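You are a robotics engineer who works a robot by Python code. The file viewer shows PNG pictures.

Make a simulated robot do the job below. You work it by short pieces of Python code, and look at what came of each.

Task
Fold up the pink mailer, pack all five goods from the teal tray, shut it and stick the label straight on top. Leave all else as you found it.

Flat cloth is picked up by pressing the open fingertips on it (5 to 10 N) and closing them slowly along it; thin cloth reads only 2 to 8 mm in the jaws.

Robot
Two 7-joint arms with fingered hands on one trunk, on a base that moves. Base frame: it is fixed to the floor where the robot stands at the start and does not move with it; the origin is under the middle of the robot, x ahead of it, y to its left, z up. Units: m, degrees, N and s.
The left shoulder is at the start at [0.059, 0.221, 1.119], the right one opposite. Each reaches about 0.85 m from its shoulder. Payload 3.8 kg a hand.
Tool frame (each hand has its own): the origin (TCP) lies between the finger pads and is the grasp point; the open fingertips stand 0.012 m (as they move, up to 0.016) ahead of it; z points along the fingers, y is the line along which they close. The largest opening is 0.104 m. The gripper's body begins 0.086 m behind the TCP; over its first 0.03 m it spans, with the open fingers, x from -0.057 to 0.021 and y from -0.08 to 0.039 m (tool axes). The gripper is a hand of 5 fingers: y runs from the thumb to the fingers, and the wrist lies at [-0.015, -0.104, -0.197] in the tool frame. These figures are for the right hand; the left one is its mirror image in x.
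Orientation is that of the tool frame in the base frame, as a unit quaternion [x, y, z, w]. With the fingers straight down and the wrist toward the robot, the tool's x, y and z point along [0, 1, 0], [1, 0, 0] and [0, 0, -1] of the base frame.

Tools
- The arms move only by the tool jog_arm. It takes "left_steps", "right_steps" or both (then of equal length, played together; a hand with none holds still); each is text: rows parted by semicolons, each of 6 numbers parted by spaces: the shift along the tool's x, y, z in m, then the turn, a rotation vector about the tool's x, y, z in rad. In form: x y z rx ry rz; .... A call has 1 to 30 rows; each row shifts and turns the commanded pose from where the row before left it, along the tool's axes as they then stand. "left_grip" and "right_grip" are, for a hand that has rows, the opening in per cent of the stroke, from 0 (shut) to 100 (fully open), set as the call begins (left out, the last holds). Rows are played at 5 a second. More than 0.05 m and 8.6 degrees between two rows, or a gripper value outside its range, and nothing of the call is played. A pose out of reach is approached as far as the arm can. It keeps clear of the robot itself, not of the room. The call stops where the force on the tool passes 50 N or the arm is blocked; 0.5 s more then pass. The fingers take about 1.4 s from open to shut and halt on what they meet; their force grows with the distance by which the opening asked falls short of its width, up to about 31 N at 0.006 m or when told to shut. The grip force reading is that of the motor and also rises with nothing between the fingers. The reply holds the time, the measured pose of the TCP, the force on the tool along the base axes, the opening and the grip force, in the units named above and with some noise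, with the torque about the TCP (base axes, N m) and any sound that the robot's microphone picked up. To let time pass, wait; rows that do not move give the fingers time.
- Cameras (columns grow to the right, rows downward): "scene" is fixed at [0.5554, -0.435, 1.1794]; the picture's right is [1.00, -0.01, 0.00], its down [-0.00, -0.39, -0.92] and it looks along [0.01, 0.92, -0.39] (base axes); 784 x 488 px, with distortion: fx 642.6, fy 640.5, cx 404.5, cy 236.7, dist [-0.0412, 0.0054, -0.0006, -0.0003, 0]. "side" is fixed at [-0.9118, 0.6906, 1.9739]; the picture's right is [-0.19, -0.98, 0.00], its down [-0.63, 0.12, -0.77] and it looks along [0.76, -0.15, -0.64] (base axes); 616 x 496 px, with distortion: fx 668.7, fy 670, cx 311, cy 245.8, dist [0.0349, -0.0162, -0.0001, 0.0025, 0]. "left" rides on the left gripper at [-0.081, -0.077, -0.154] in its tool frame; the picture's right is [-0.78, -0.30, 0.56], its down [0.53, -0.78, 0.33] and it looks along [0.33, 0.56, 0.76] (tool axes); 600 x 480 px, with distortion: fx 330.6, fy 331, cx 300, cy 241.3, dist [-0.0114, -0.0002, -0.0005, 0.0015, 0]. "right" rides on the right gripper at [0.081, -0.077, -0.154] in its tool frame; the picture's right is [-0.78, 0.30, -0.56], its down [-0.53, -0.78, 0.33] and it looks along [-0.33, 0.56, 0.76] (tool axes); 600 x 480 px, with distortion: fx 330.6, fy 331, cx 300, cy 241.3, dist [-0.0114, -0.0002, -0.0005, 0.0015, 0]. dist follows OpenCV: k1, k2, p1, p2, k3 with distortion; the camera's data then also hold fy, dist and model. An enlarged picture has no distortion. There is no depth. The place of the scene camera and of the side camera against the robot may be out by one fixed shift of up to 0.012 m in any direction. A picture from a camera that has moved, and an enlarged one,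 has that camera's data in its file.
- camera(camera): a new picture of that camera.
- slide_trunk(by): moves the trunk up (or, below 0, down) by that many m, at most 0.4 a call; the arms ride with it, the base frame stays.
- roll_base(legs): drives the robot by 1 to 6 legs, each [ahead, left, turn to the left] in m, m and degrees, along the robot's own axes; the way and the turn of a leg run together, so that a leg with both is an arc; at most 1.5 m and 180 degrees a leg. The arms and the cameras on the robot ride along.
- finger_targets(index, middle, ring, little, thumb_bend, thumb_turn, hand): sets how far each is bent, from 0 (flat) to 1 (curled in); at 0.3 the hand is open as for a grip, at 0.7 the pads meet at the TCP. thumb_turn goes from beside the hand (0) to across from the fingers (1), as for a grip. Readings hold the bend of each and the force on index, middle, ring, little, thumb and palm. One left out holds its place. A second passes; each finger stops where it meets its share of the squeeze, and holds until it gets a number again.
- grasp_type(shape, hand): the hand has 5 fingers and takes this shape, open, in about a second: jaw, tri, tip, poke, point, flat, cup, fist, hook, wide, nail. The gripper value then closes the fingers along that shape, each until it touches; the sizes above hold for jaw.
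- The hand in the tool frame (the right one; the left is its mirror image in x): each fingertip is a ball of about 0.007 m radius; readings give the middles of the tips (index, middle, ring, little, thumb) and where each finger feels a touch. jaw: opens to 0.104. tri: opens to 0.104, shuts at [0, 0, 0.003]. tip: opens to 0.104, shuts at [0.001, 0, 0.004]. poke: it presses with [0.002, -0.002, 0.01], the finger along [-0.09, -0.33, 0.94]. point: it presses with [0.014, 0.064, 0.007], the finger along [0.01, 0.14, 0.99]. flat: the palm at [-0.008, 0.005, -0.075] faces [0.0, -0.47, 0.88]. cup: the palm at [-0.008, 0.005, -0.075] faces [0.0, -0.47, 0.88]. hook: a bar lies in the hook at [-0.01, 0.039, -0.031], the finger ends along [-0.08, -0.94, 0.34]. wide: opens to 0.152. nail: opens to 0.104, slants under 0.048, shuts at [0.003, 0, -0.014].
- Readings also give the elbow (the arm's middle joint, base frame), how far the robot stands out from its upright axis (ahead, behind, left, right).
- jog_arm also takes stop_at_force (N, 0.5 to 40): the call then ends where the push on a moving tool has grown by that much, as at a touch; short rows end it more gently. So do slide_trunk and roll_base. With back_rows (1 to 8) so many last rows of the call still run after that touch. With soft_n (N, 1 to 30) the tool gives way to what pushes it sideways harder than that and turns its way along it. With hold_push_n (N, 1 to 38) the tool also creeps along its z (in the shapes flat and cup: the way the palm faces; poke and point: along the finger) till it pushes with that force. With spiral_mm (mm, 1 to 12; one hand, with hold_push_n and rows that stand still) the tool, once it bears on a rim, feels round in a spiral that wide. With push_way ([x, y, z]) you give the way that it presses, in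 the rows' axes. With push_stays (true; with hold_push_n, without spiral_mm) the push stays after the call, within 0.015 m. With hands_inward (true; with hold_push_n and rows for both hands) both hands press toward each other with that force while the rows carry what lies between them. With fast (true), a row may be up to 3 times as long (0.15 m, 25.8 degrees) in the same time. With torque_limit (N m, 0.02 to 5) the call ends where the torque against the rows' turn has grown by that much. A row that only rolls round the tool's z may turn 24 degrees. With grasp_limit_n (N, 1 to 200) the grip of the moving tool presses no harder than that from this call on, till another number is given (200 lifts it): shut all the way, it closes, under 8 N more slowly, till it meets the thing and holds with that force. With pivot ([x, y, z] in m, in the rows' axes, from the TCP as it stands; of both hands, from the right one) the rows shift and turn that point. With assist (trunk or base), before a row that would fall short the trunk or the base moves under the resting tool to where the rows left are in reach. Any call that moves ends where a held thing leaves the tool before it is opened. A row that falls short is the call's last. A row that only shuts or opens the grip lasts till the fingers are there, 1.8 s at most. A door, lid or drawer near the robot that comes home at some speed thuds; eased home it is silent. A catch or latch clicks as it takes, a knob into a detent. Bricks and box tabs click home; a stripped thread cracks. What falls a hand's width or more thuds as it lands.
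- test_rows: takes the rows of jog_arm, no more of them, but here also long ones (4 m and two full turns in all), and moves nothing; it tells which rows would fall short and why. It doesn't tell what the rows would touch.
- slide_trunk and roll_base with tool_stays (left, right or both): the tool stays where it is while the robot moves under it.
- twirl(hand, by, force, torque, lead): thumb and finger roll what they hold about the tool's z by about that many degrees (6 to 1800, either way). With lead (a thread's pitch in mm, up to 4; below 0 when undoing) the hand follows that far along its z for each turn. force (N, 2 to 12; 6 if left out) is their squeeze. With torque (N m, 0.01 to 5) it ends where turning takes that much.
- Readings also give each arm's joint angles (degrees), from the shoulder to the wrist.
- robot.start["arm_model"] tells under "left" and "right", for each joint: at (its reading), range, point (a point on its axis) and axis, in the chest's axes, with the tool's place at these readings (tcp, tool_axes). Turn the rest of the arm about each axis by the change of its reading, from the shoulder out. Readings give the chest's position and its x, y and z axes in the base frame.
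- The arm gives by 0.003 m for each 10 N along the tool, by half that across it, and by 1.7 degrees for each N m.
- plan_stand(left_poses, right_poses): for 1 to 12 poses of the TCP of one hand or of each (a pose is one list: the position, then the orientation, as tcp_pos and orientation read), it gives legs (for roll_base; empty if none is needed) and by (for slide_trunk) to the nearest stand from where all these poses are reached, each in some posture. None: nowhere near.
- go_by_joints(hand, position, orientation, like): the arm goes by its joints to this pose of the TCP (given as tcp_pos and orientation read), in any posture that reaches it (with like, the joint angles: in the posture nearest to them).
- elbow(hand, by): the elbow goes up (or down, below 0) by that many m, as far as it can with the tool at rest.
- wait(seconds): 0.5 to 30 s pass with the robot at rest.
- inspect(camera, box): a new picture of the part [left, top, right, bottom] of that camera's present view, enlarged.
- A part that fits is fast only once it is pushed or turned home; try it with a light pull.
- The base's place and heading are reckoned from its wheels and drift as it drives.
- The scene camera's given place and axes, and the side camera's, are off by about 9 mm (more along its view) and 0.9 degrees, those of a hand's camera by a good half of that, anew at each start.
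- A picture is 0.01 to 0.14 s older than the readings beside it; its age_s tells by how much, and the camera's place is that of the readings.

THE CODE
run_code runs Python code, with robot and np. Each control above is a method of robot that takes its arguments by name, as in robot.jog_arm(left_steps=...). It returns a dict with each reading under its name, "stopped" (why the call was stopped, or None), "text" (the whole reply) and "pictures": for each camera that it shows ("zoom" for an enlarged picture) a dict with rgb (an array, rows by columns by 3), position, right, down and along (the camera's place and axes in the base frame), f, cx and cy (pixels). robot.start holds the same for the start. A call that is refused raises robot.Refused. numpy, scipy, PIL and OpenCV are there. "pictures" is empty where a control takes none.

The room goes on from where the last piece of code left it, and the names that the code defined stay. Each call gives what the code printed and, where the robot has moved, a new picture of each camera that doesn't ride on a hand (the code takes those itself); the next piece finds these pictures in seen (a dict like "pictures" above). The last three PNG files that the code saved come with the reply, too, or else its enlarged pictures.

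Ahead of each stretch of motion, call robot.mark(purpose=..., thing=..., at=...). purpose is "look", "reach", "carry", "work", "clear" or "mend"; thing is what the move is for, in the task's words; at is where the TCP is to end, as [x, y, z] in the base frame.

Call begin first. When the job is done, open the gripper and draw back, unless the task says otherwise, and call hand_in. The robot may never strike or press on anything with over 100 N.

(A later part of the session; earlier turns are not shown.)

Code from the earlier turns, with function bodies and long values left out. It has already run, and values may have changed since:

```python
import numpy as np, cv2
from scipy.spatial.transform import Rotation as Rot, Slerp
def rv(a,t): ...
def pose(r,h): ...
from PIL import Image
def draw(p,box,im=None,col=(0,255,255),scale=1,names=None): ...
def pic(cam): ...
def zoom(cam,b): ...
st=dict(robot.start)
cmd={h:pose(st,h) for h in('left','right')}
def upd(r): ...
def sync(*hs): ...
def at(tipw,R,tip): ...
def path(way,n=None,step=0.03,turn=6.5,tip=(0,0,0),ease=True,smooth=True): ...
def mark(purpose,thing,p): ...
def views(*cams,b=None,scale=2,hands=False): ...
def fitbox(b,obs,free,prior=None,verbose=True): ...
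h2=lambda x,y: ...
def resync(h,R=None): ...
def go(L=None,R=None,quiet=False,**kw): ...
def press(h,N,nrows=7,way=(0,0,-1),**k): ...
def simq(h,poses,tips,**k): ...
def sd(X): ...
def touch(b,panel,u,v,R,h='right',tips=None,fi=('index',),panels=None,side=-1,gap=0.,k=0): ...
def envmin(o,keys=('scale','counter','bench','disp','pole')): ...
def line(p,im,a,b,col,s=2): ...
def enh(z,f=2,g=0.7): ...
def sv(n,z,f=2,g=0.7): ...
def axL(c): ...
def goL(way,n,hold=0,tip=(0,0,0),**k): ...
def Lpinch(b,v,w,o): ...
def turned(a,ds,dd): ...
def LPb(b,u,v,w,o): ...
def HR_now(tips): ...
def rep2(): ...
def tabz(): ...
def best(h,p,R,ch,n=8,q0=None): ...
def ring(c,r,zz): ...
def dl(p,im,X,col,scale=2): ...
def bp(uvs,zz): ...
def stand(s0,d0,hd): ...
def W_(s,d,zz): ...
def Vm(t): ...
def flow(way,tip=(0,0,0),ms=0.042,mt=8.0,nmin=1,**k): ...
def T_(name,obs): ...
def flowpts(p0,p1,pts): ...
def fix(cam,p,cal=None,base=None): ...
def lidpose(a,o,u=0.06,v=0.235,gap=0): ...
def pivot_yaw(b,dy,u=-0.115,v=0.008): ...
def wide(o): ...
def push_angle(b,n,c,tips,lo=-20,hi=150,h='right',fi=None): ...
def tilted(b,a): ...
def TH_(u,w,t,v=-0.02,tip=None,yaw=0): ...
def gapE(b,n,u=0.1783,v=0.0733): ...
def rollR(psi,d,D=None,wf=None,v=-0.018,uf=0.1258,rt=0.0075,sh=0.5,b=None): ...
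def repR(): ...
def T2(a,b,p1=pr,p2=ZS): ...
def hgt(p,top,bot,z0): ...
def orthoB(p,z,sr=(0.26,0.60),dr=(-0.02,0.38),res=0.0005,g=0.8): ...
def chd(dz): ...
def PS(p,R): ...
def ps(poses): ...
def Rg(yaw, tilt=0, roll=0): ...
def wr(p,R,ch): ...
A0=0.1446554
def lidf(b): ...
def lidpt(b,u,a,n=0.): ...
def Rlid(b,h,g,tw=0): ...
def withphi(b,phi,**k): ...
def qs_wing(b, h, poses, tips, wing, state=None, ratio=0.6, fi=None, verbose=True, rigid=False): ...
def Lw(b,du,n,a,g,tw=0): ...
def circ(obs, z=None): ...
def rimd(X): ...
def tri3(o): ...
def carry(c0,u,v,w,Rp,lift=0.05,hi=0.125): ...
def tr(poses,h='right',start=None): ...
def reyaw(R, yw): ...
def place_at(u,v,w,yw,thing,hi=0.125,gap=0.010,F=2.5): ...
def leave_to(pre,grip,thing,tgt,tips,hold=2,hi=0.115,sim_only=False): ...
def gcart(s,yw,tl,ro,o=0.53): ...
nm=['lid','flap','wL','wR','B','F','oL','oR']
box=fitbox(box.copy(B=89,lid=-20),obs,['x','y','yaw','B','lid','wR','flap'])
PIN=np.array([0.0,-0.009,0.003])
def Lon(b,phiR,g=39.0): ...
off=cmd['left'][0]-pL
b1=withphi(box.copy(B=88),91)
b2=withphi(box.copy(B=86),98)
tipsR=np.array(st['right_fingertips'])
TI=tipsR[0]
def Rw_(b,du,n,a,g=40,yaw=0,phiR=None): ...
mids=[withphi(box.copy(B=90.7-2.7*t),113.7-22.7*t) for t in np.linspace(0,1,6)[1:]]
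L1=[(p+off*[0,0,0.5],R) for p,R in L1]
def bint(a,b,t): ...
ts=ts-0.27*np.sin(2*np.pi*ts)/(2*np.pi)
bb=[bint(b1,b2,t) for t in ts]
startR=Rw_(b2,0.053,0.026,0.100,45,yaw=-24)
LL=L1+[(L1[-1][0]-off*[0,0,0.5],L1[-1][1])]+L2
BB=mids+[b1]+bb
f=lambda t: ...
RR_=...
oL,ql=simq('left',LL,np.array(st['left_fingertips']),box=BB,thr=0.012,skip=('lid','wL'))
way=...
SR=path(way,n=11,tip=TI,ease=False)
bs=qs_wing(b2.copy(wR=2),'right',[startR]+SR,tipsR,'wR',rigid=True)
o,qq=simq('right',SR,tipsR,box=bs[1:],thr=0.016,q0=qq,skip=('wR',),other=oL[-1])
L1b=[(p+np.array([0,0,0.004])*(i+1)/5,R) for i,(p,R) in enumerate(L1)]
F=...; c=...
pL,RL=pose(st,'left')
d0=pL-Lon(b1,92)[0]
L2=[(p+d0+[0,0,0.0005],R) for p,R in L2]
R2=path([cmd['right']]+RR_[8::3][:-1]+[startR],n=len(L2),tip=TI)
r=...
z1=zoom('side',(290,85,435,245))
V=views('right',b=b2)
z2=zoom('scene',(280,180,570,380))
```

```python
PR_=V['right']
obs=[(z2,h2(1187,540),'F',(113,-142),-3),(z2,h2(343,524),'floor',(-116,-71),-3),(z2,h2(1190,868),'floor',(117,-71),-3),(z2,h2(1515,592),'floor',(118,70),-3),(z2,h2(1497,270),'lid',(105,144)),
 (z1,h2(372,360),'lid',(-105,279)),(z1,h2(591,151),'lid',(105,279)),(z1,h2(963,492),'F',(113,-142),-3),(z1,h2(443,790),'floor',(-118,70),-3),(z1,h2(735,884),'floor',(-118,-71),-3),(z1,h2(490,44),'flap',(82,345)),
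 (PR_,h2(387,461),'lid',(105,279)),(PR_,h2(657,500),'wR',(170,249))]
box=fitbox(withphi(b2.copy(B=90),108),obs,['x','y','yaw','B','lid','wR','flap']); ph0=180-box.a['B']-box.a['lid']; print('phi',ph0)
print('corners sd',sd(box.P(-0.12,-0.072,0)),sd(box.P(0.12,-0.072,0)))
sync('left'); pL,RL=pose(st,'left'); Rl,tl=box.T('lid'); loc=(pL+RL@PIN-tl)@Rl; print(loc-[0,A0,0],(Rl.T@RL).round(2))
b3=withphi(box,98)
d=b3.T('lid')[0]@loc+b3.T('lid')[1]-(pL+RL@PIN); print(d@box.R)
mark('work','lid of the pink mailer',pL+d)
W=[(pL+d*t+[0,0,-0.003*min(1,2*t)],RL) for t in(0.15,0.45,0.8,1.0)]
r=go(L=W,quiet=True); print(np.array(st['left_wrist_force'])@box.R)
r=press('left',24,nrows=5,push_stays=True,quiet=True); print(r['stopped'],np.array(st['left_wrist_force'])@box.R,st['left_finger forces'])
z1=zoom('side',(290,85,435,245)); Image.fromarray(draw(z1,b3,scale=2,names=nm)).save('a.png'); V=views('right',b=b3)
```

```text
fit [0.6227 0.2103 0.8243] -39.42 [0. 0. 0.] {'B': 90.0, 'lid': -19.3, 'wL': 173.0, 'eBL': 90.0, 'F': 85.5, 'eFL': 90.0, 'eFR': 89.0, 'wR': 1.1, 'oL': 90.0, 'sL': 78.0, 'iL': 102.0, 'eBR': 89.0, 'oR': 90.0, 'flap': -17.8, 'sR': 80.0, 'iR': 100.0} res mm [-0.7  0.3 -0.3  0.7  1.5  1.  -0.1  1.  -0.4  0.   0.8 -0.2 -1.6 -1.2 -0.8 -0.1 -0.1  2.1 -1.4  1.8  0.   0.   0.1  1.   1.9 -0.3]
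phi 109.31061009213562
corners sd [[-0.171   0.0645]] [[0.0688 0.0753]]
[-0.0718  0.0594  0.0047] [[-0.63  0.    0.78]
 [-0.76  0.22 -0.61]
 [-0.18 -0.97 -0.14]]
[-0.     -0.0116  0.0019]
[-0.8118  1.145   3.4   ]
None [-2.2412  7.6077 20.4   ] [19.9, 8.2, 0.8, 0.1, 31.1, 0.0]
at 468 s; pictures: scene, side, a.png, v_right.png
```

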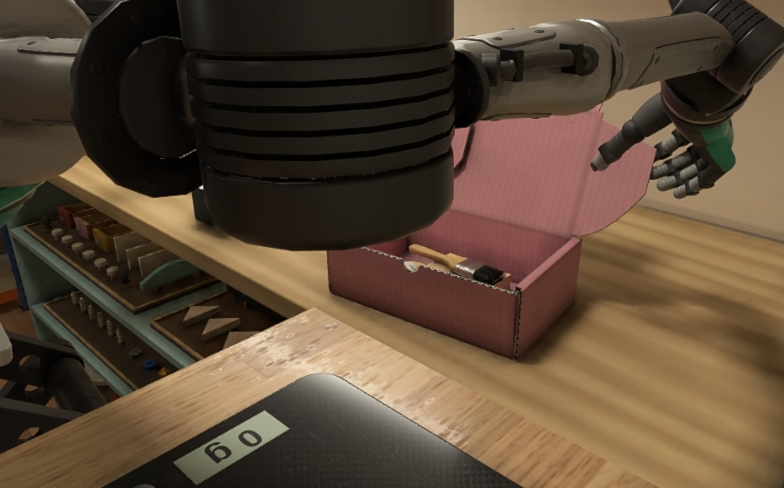

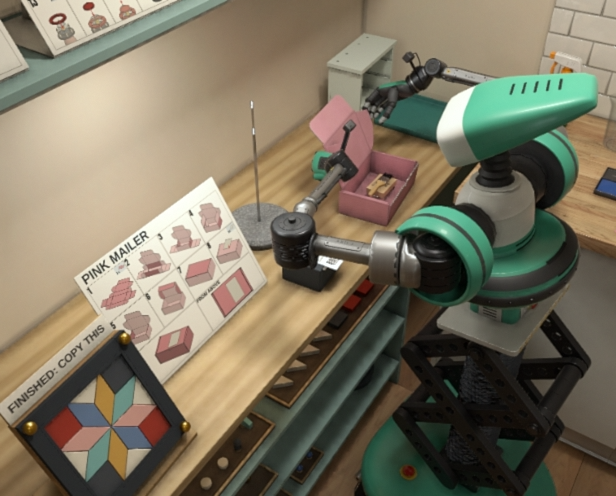

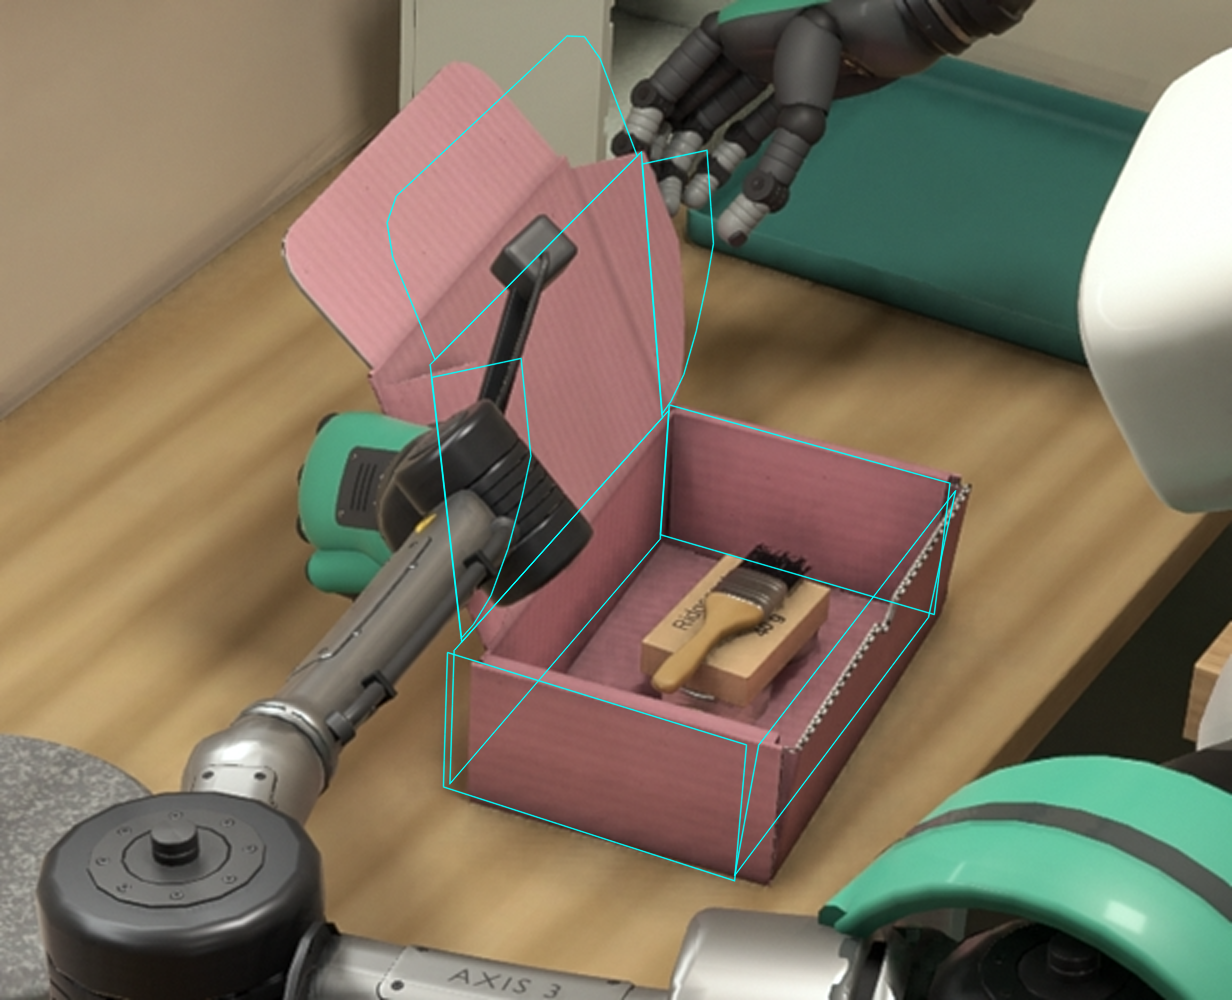

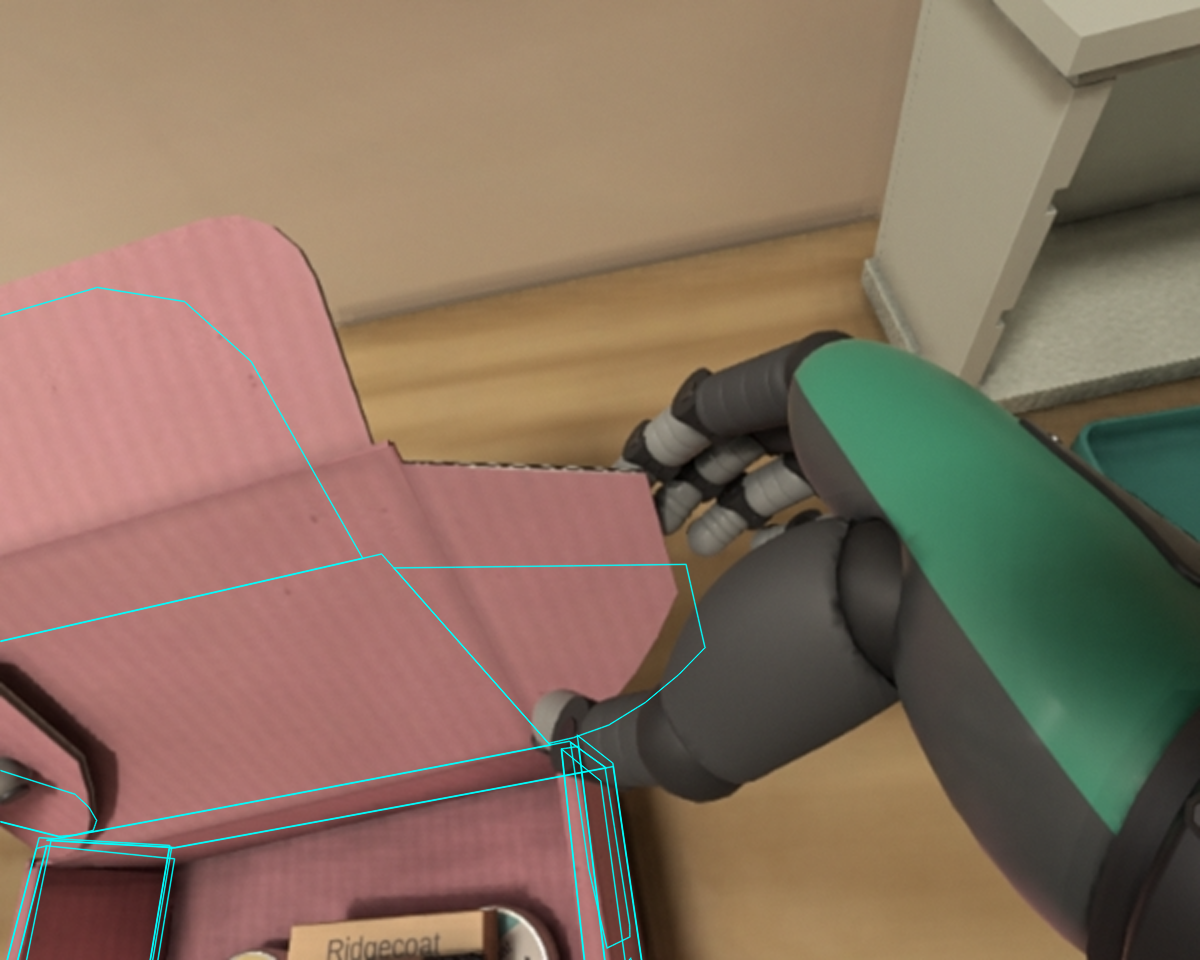

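```python
PR_=V['right']; z2=zoom('scene',(280,180,600,380))
obs=[(z1,h2(370,375),'lid',(-105,279)),(z1,h2(567,157),'lid',(105,279)),(z1,h2(970,485),'F',(113,-142),-3),(z1,h2(468,799),'floor',(-118,70),-3),(z1,h2(771,884),'floor',(-118,-71),-3),(z1,h2(455,62),'flap',(82,345)),(z1,h2(643,154),'wR',(170,249)),
 (PR_,h2(390,442),'lid',(105,279)),(PR_,h2(647,474),'wR',(170,249)),(PR_,h2(677,594),'wR',(170,201)),(PR_,h2(80,756),'wL',(-170,249))]
box=fitbox(withphi(box,115),obs,['x','y','yaw','lid','wR','flap']); ph0=180-box.a['B']-box.a['lid']; print('phi',ph0)
print('corners sd',sd(box.P(-0.12,-0.072,0)),sd(box.P(0.12,-0.072,0)))
pL,RL=pose(st,'left'); Rl,tl=box.T('lid'); loc=(pL+RL@PIN-tl)@Rl; print(loc-[0,A0,0],(Rl.T@RL).round(2))
Image.fromarray(draw(z2,box,scale=2,names=nm)).save('b.png')
```

```text
fit [0.6219 0.1939 0.8243] -36.87 [0. 0. 0.] {'B': 90.0, 'lid': -26.7, 'wL': 173.0, 'eBL': 90.0, 'F': 85.5, 'eFL': 90.0, 'eFR': 89.0, 'wR': -7.6, 'oL': 90.0, 'sL': 78.0, 'iL': 102.0, 'eBR': 89.0, 'oR': 90.0, 'flap': -21.2, 'sR': 80.0, 'iR': 100.0} res mm [  4.7  -2.    3.7  -1.1   8.4  -1.1   8.2  -0.2   4.9   0.1   1.6   1.9  -3.2   1.1   8.6   3.3   8.3  -1.9   9.4  -1.7 -34.5 -30.7]
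phi 116.72422737939499
corners sd [[-0.157   0.0467]] [[0.082  0.0681]]
[-0.0796  0.0578  0.0015] [[-0.62  0.04  0.78]
 [-0.72  0.36 -0.59]
 [-0.31 -0.93 -0.19]]
at 468 s; pictures: b.png
```

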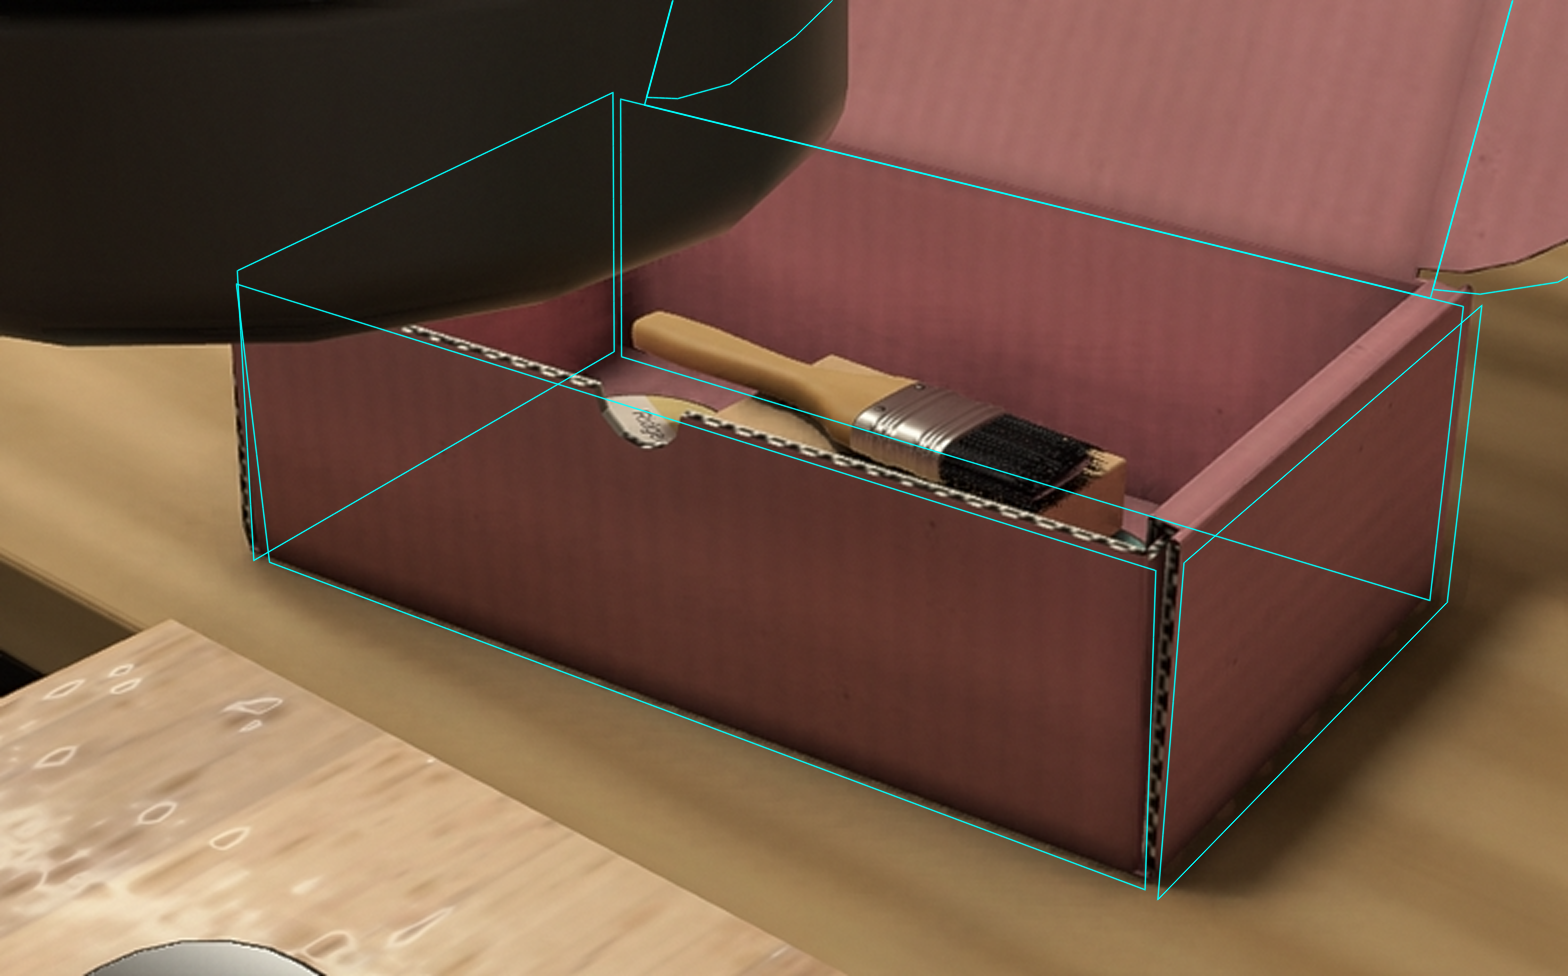

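```python
obs=obs[:-1]+[(z2,h2(1151,553),'F',(113,-142),-3),(z2,h2(254,553),'floor',(-116,-71),-3),(z2,h2(1151,882),'floor',(117,-71),-3),(z2,h2(1417,270),'lid',(105,144))]
box=fitbox(box,obs,['x','y','yaw','lid','wR','flap']); ph0=180-box.a['B']-box.a['lid']; print('phi',ph0)
Rl,tl=box.T('lid'); loc=(pL+RL@PIN-tl)@Rl; print(loc-[0,A0,0])
def lidrot(b,c,dphi,dR=None,tip=PIN):
    # turn a hand pose with the lid about the lid's hinge (dphi<0 closes); dR: turn of the hand itself
    H=b.pt('lid',0,A0,-0.0015); ax=b.R[:,0]; Rp=rv(ax,np.radians(-dphi)); Rh_=rv(ax,np.radians(-(dphi if dR is None else dR)))
    return at(H+Rp@(c[0]+c[1]@tip-H),Rh_@c[1],tip)
sync('left'); c=cmd['left']
W=[lidrot(box,c,(96-ph0)*t,-12*min(1,1.5*t)) for t in np.linspace(0,1,8)[1:]]
print(box.inv(np.array([w[0] for w in W])).round(4),tr(W,'left'))
w=[round(float(x),3) for x in c[1].T@np.array([0,0,-1.])]
mark('mend','lid of the pink mailer',W[-1][0])
r=go(L=W+[W[-1]]*2,hold_push_n=22,push_way=w,push_stays=True,quiet=True); print(r['stopped'],np.array(st['left_wrist_force'])@box.R,st['left_finger forces'],st['left_torque'])
b3=withphi(box,96)
z1=zoom('side',(290,85,435,245)); Image.fromarray(draw(z1,b3,scale=2,names=nm)).save('a.png'); V=views('right',b=b3)
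```

```text
fit [0.6209 0.2029 0.8243] -36.14 [0. 0. 0.] {'B': 90.0, 'lid': -24.4, 'wL': 173.0, 'eBL': 90.0, 'F': 85.5, 'eFL': 90.0, 'eFR': 89.0, 'wR': 1.4, 'oL': 90.0, 'sL': 78.0, 'iL': 102.0, 'eBR': 89.0, 'oR': 90.0, 'flap': -18.6, 'sR': 80.0, 'iR': 100.0} res mm [ 1.3 -0.5 -2.  -0.5 -1.2 -0.5  0.6  2.3 -1.8  1.7 -0.3 -0.4 -1.4 -0.8 -0.3  1.7  1.4  0.3  2.6  0.4 -1.1  0.1 -0.5  0.8  1.   0.6 -0.2 -0. ]
phi 114.38246921754697
[-0.0723  0.0555  0.0043]
[[-0.0741  0.0966  0.1283]
 [-0.0741  0.094   0.1293]
 [-0.0741  0.0914  0.1302]
 [-0.0741  0.0888  0.1311]
 [-0.0741  0.0862  0.1316]
 [-0.0741  0.0836  0.1318]
 [-0.0741  0.0811  0.1319]] OK
None [-1.609   7.1212 24.3   ] [19.7, 11.1, 2.4, 0.0, 30.1, 0.0] [0.08, -0.15, -0.12]
at 470 s; pictures: scene, side, a.png, v_right.png
```

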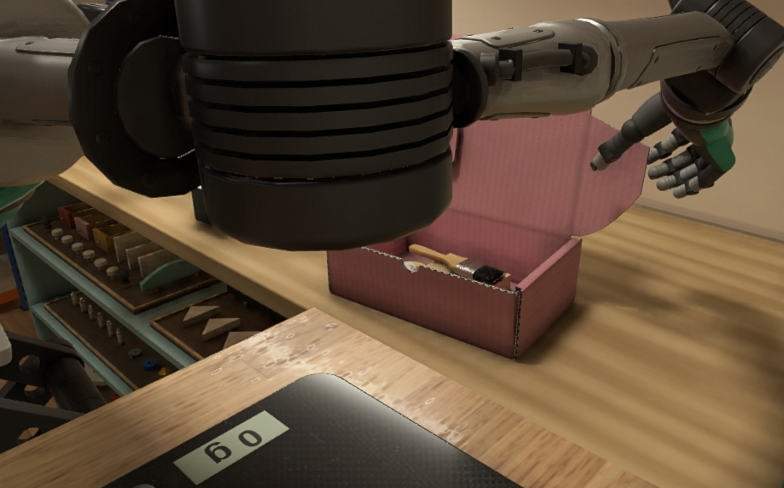

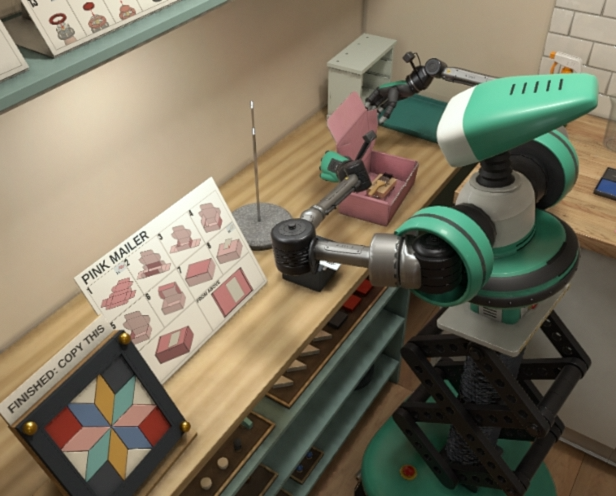

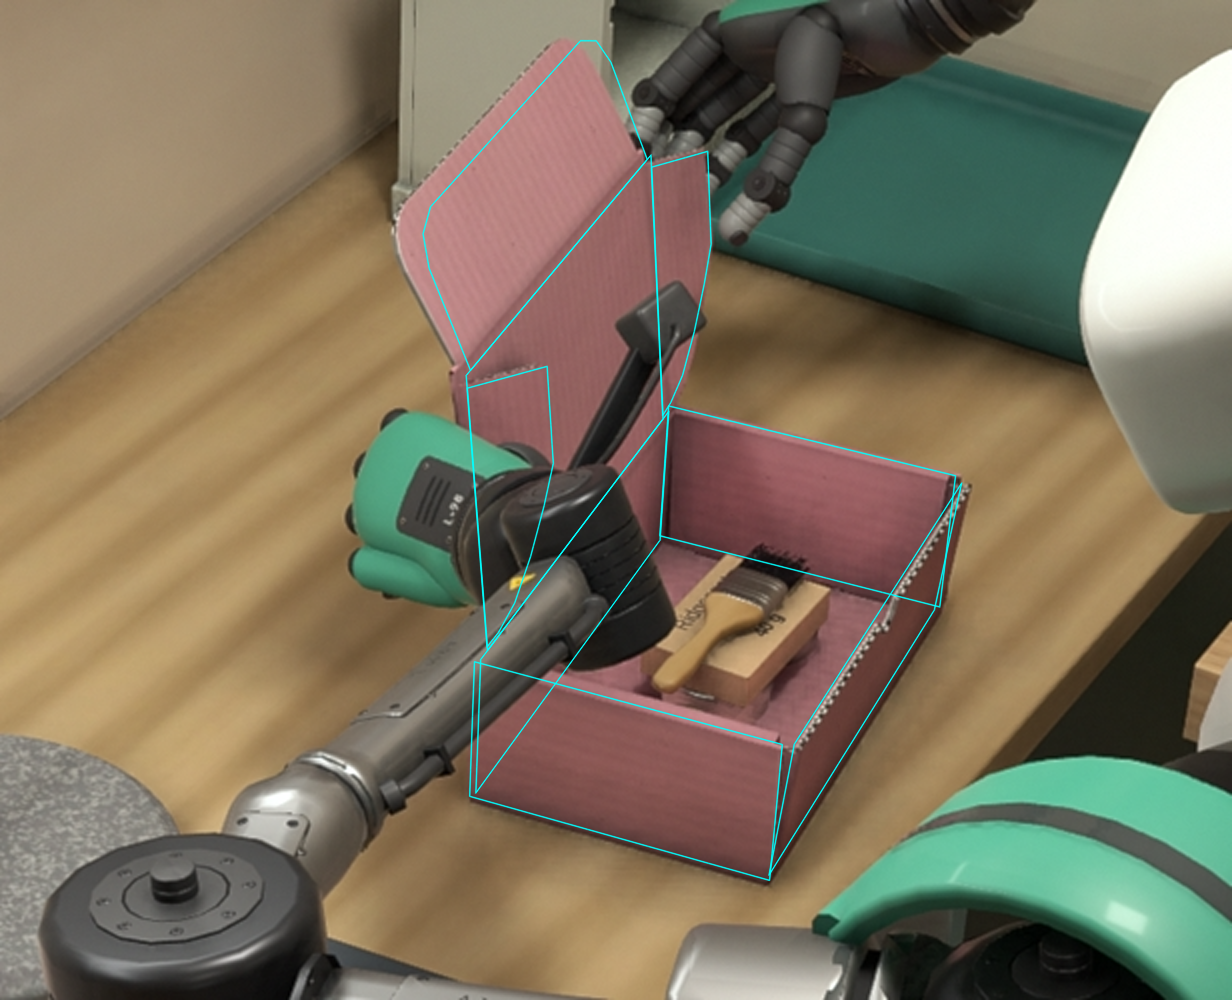

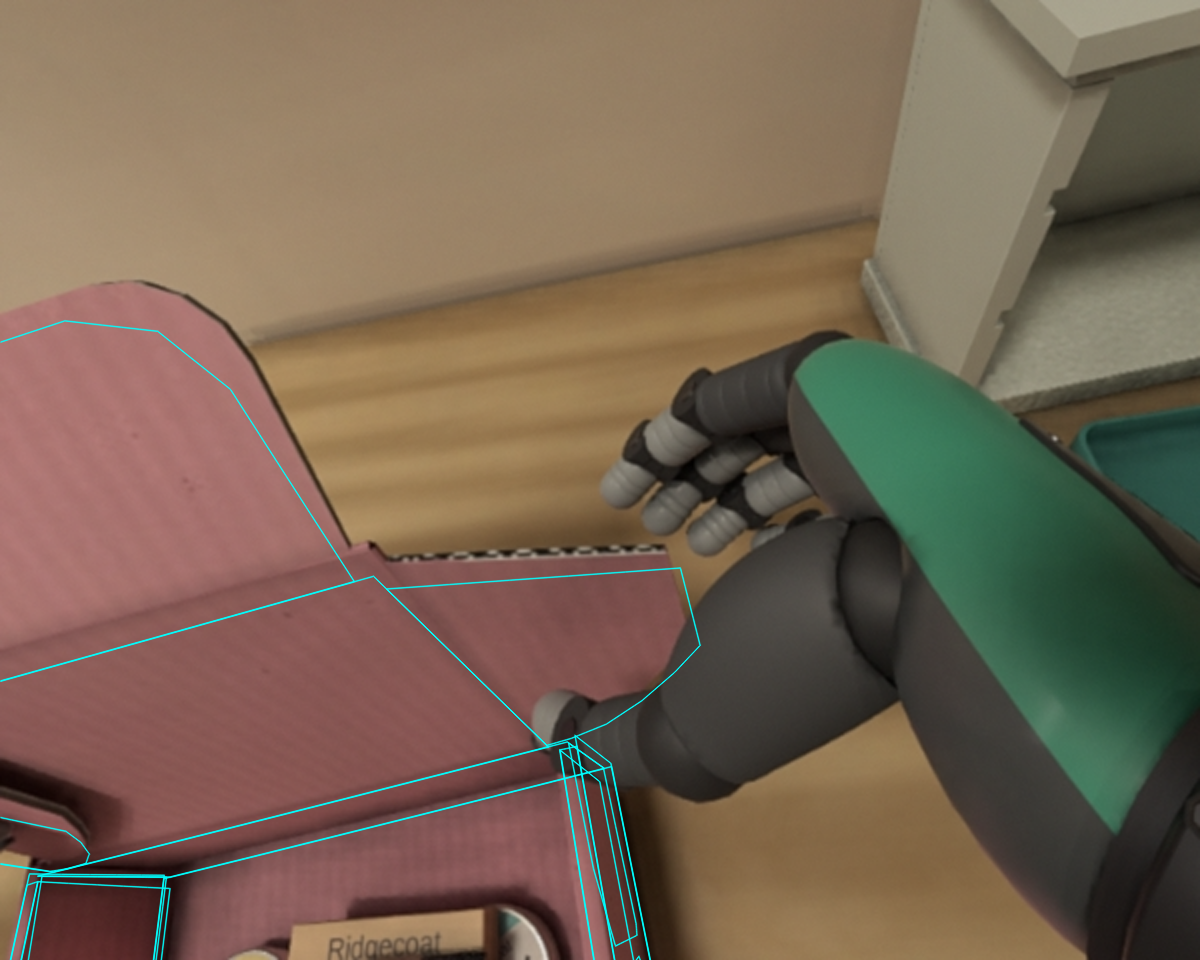

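```python
box=withphi(box,98.5)
print(box.a, getattr(box,'c',None))
import inspect as _ins
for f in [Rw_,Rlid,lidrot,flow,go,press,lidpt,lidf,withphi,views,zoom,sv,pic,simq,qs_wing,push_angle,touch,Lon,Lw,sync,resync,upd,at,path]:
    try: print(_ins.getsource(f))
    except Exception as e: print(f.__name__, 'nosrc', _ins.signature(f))
```

```text
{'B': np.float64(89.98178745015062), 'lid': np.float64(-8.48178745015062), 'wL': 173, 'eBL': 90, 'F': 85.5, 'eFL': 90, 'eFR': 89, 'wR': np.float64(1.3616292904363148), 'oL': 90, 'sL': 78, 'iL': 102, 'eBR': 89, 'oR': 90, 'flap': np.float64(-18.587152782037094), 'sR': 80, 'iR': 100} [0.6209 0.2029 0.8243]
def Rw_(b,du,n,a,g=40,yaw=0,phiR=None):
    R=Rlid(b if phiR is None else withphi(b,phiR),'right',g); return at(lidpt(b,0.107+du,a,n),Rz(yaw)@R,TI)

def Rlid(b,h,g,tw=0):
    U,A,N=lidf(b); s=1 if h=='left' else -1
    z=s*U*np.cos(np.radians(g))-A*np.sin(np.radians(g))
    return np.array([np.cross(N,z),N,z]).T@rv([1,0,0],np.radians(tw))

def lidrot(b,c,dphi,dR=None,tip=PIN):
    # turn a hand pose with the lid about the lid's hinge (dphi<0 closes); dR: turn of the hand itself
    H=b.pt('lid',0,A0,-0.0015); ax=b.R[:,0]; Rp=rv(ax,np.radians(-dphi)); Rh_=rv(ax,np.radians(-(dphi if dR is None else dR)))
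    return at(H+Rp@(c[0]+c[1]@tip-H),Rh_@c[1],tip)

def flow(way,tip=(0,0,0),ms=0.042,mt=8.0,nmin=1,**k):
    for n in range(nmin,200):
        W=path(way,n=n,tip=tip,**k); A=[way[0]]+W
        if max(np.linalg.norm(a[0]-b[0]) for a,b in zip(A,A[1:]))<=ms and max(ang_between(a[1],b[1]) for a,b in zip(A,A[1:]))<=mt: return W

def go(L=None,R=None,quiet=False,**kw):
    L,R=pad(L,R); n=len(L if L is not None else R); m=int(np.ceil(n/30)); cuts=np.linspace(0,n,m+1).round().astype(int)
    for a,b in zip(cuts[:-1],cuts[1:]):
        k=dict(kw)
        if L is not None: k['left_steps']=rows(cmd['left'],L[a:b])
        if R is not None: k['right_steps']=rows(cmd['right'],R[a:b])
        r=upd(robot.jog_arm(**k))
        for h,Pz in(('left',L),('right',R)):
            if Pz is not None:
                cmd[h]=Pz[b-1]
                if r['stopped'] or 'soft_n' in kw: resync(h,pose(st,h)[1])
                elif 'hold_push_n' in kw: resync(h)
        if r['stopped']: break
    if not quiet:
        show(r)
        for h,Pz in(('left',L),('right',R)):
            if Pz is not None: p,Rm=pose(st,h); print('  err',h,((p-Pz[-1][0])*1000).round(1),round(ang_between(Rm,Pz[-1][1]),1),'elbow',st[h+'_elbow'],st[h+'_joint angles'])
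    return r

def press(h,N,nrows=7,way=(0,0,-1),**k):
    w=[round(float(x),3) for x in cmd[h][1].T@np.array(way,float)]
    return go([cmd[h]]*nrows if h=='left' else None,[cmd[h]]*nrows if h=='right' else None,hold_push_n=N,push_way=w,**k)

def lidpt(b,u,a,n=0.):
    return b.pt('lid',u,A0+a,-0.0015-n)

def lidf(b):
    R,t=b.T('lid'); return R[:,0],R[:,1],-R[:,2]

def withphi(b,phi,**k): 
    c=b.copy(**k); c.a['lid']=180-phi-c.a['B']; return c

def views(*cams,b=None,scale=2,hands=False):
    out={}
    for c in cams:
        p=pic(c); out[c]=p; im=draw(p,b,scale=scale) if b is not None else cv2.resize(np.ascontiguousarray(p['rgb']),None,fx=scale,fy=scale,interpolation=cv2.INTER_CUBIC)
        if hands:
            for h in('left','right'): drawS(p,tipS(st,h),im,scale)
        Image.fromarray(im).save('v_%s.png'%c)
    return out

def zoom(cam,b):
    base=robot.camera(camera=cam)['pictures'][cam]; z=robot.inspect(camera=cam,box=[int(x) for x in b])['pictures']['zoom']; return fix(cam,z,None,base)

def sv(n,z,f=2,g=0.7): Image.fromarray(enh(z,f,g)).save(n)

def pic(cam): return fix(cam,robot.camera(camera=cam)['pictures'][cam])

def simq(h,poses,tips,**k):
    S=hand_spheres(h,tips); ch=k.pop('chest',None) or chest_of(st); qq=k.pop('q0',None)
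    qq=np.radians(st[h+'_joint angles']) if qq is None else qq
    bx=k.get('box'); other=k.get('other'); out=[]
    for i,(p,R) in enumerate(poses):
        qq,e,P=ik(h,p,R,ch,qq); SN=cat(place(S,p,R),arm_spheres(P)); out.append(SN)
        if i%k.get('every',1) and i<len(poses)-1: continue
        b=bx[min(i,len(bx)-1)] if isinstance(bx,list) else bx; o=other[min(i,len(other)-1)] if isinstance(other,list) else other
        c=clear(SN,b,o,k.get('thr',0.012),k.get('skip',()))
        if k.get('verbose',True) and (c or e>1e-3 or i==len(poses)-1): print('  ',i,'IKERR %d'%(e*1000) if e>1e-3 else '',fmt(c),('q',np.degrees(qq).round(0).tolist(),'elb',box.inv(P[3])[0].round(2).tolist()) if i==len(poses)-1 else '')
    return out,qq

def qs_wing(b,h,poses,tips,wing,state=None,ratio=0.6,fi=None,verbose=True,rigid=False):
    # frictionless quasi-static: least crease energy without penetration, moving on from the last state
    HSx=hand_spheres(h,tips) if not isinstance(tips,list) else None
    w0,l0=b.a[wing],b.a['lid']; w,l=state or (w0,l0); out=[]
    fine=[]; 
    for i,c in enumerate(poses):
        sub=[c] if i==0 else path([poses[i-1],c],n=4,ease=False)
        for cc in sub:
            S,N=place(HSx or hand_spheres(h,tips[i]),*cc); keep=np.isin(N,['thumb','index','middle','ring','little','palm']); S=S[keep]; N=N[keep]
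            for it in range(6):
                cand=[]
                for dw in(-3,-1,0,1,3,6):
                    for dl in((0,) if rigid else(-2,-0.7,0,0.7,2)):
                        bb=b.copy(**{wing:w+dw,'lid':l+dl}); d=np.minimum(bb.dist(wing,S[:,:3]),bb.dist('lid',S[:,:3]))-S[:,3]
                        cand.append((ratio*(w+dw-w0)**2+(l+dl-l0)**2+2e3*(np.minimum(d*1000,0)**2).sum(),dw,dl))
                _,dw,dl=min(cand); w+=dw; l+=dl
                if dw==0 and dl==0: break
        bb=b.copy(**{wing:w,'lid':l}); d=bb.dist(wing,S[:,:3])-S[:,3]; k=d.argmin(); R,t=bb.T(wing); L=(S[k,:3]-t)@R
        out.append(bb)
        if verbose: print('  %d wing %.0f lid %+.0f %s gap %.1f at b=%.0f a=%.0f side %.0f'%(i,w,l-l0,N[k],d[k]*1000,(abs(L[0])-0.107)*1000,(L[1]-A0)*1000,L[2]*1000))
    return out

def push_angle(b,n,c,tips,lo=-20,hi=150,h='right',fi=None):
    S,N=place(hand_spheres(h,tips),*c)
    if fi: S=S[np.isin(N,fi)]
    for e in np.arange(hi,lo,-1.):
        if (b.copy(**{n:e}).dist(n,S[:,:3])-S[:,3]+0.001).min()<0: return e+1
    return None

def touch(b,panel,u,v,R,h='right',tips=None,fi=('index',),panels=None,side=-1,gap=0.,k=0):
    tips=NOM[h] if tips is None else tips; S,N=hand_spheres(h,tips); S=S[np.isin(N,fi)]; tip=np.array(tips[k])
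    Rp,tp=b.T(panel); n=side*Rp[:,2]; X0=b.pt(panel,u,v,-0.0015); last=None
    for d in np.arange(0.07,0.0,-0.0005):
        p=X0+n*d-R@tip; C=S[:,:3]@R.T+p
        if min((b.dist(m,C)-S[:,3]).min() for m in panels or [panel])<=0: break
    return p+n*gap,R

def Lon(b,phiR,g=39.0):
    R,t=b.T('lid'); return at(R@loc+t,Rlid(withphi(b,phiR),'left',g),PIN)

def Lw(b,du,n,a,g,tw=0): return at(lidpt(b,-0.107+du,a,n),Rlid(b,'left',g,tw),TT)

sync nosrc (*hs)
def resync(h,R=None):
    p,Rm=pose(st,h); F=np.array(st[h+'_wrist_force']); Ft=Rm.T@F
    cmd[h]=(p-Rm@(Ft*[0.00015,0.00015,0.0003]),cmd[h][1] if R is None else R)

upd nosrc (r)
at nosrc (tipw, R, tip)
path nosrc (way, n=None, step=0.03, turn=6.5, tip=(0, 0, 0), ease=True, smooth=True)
at 470 s; pictures: none, as the robot has not moved
```

```python
V=views('scene','right',b=box)
z=zoom('side',(290,85,435,245)); sv('z_side.png',z)
print(st['left_wrist_force'],st['right_wrist_force'])
print('R cmd',box.inv(cmd['right'][0]).round(3), 'L',box.inv(cmd['left'][0]).round(3))
pts=[(0.053,0.026,0.100),(0.053,0.004,0.099),(0.046,-0.026,0.098),(0.024,-0.046,0.098),(-0.001,-0.048,0.098)]
way=[cmd['right']]+[Rw_(box,du,n,a,45,yaw=-24) for du,n,a in pts]
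W=flow(way,tip=TI,ms=0.012)
print(len(W),tr(W,'right'))
o=qs_wing(box,'right',[cmd['right']]+W,tipsR,'wR',rigid=True)
```

```text
[2.9, 6.7, 24.3] [-0.2, 0.2, 0.2]
R cmd [[0.153 0.088 0.172]] L [[-0.073  0.081  0.126]]
14 OK
  0 wing 1 lid +0 ring gap 20.5 at b=78 a=79 side -28
  1 wing 1 lid +0 ring gap 17.9 at b=77 a=79 side -26
  2 wing 1 lid +0 ring gap 14.5 at b=76 a=78 side -22
  3 wing 1 lid +0 ring gap 9.5 at b=76 a=78 side -16
  4 wing 1 lid +0 middle gap 1.6 at b=64 a=86 side -12
  5 wing 9 lid +0 middle gap 0.0 at b=63 a=85 side -10
  6 wing 20 lid +0 middle gap 0.9 at b=63 a=85 side -11
  7 wing 32 lid +0 index gap 0.8 at b=52 a=98 side -11
  8 wing 43 lid +0 index gap 0.3 at b=50 a=98 side -10
  9 wing 56 lid +0 index gap 0.6 at b=49 a=98 side -11
  10 wing 67 lid +0 index gap -0.0 at b=49 a=98 side -10
  11 wing 77 lid +0 index gap 0.6 at b=50 a=98 side -11
  12 wing 85 lid +0 index gap -0.1 at b=49 a=98 side -10
  13 wing 94 lid +0 index gap -0.1 at b=47 a=98 side -10
  14 wing 103 lid +0 index gap -0.2 at b=45 a=98 side -10
at 470 s; pictures: scene, side, v_scene.png, v_right.png, z_side.png
```

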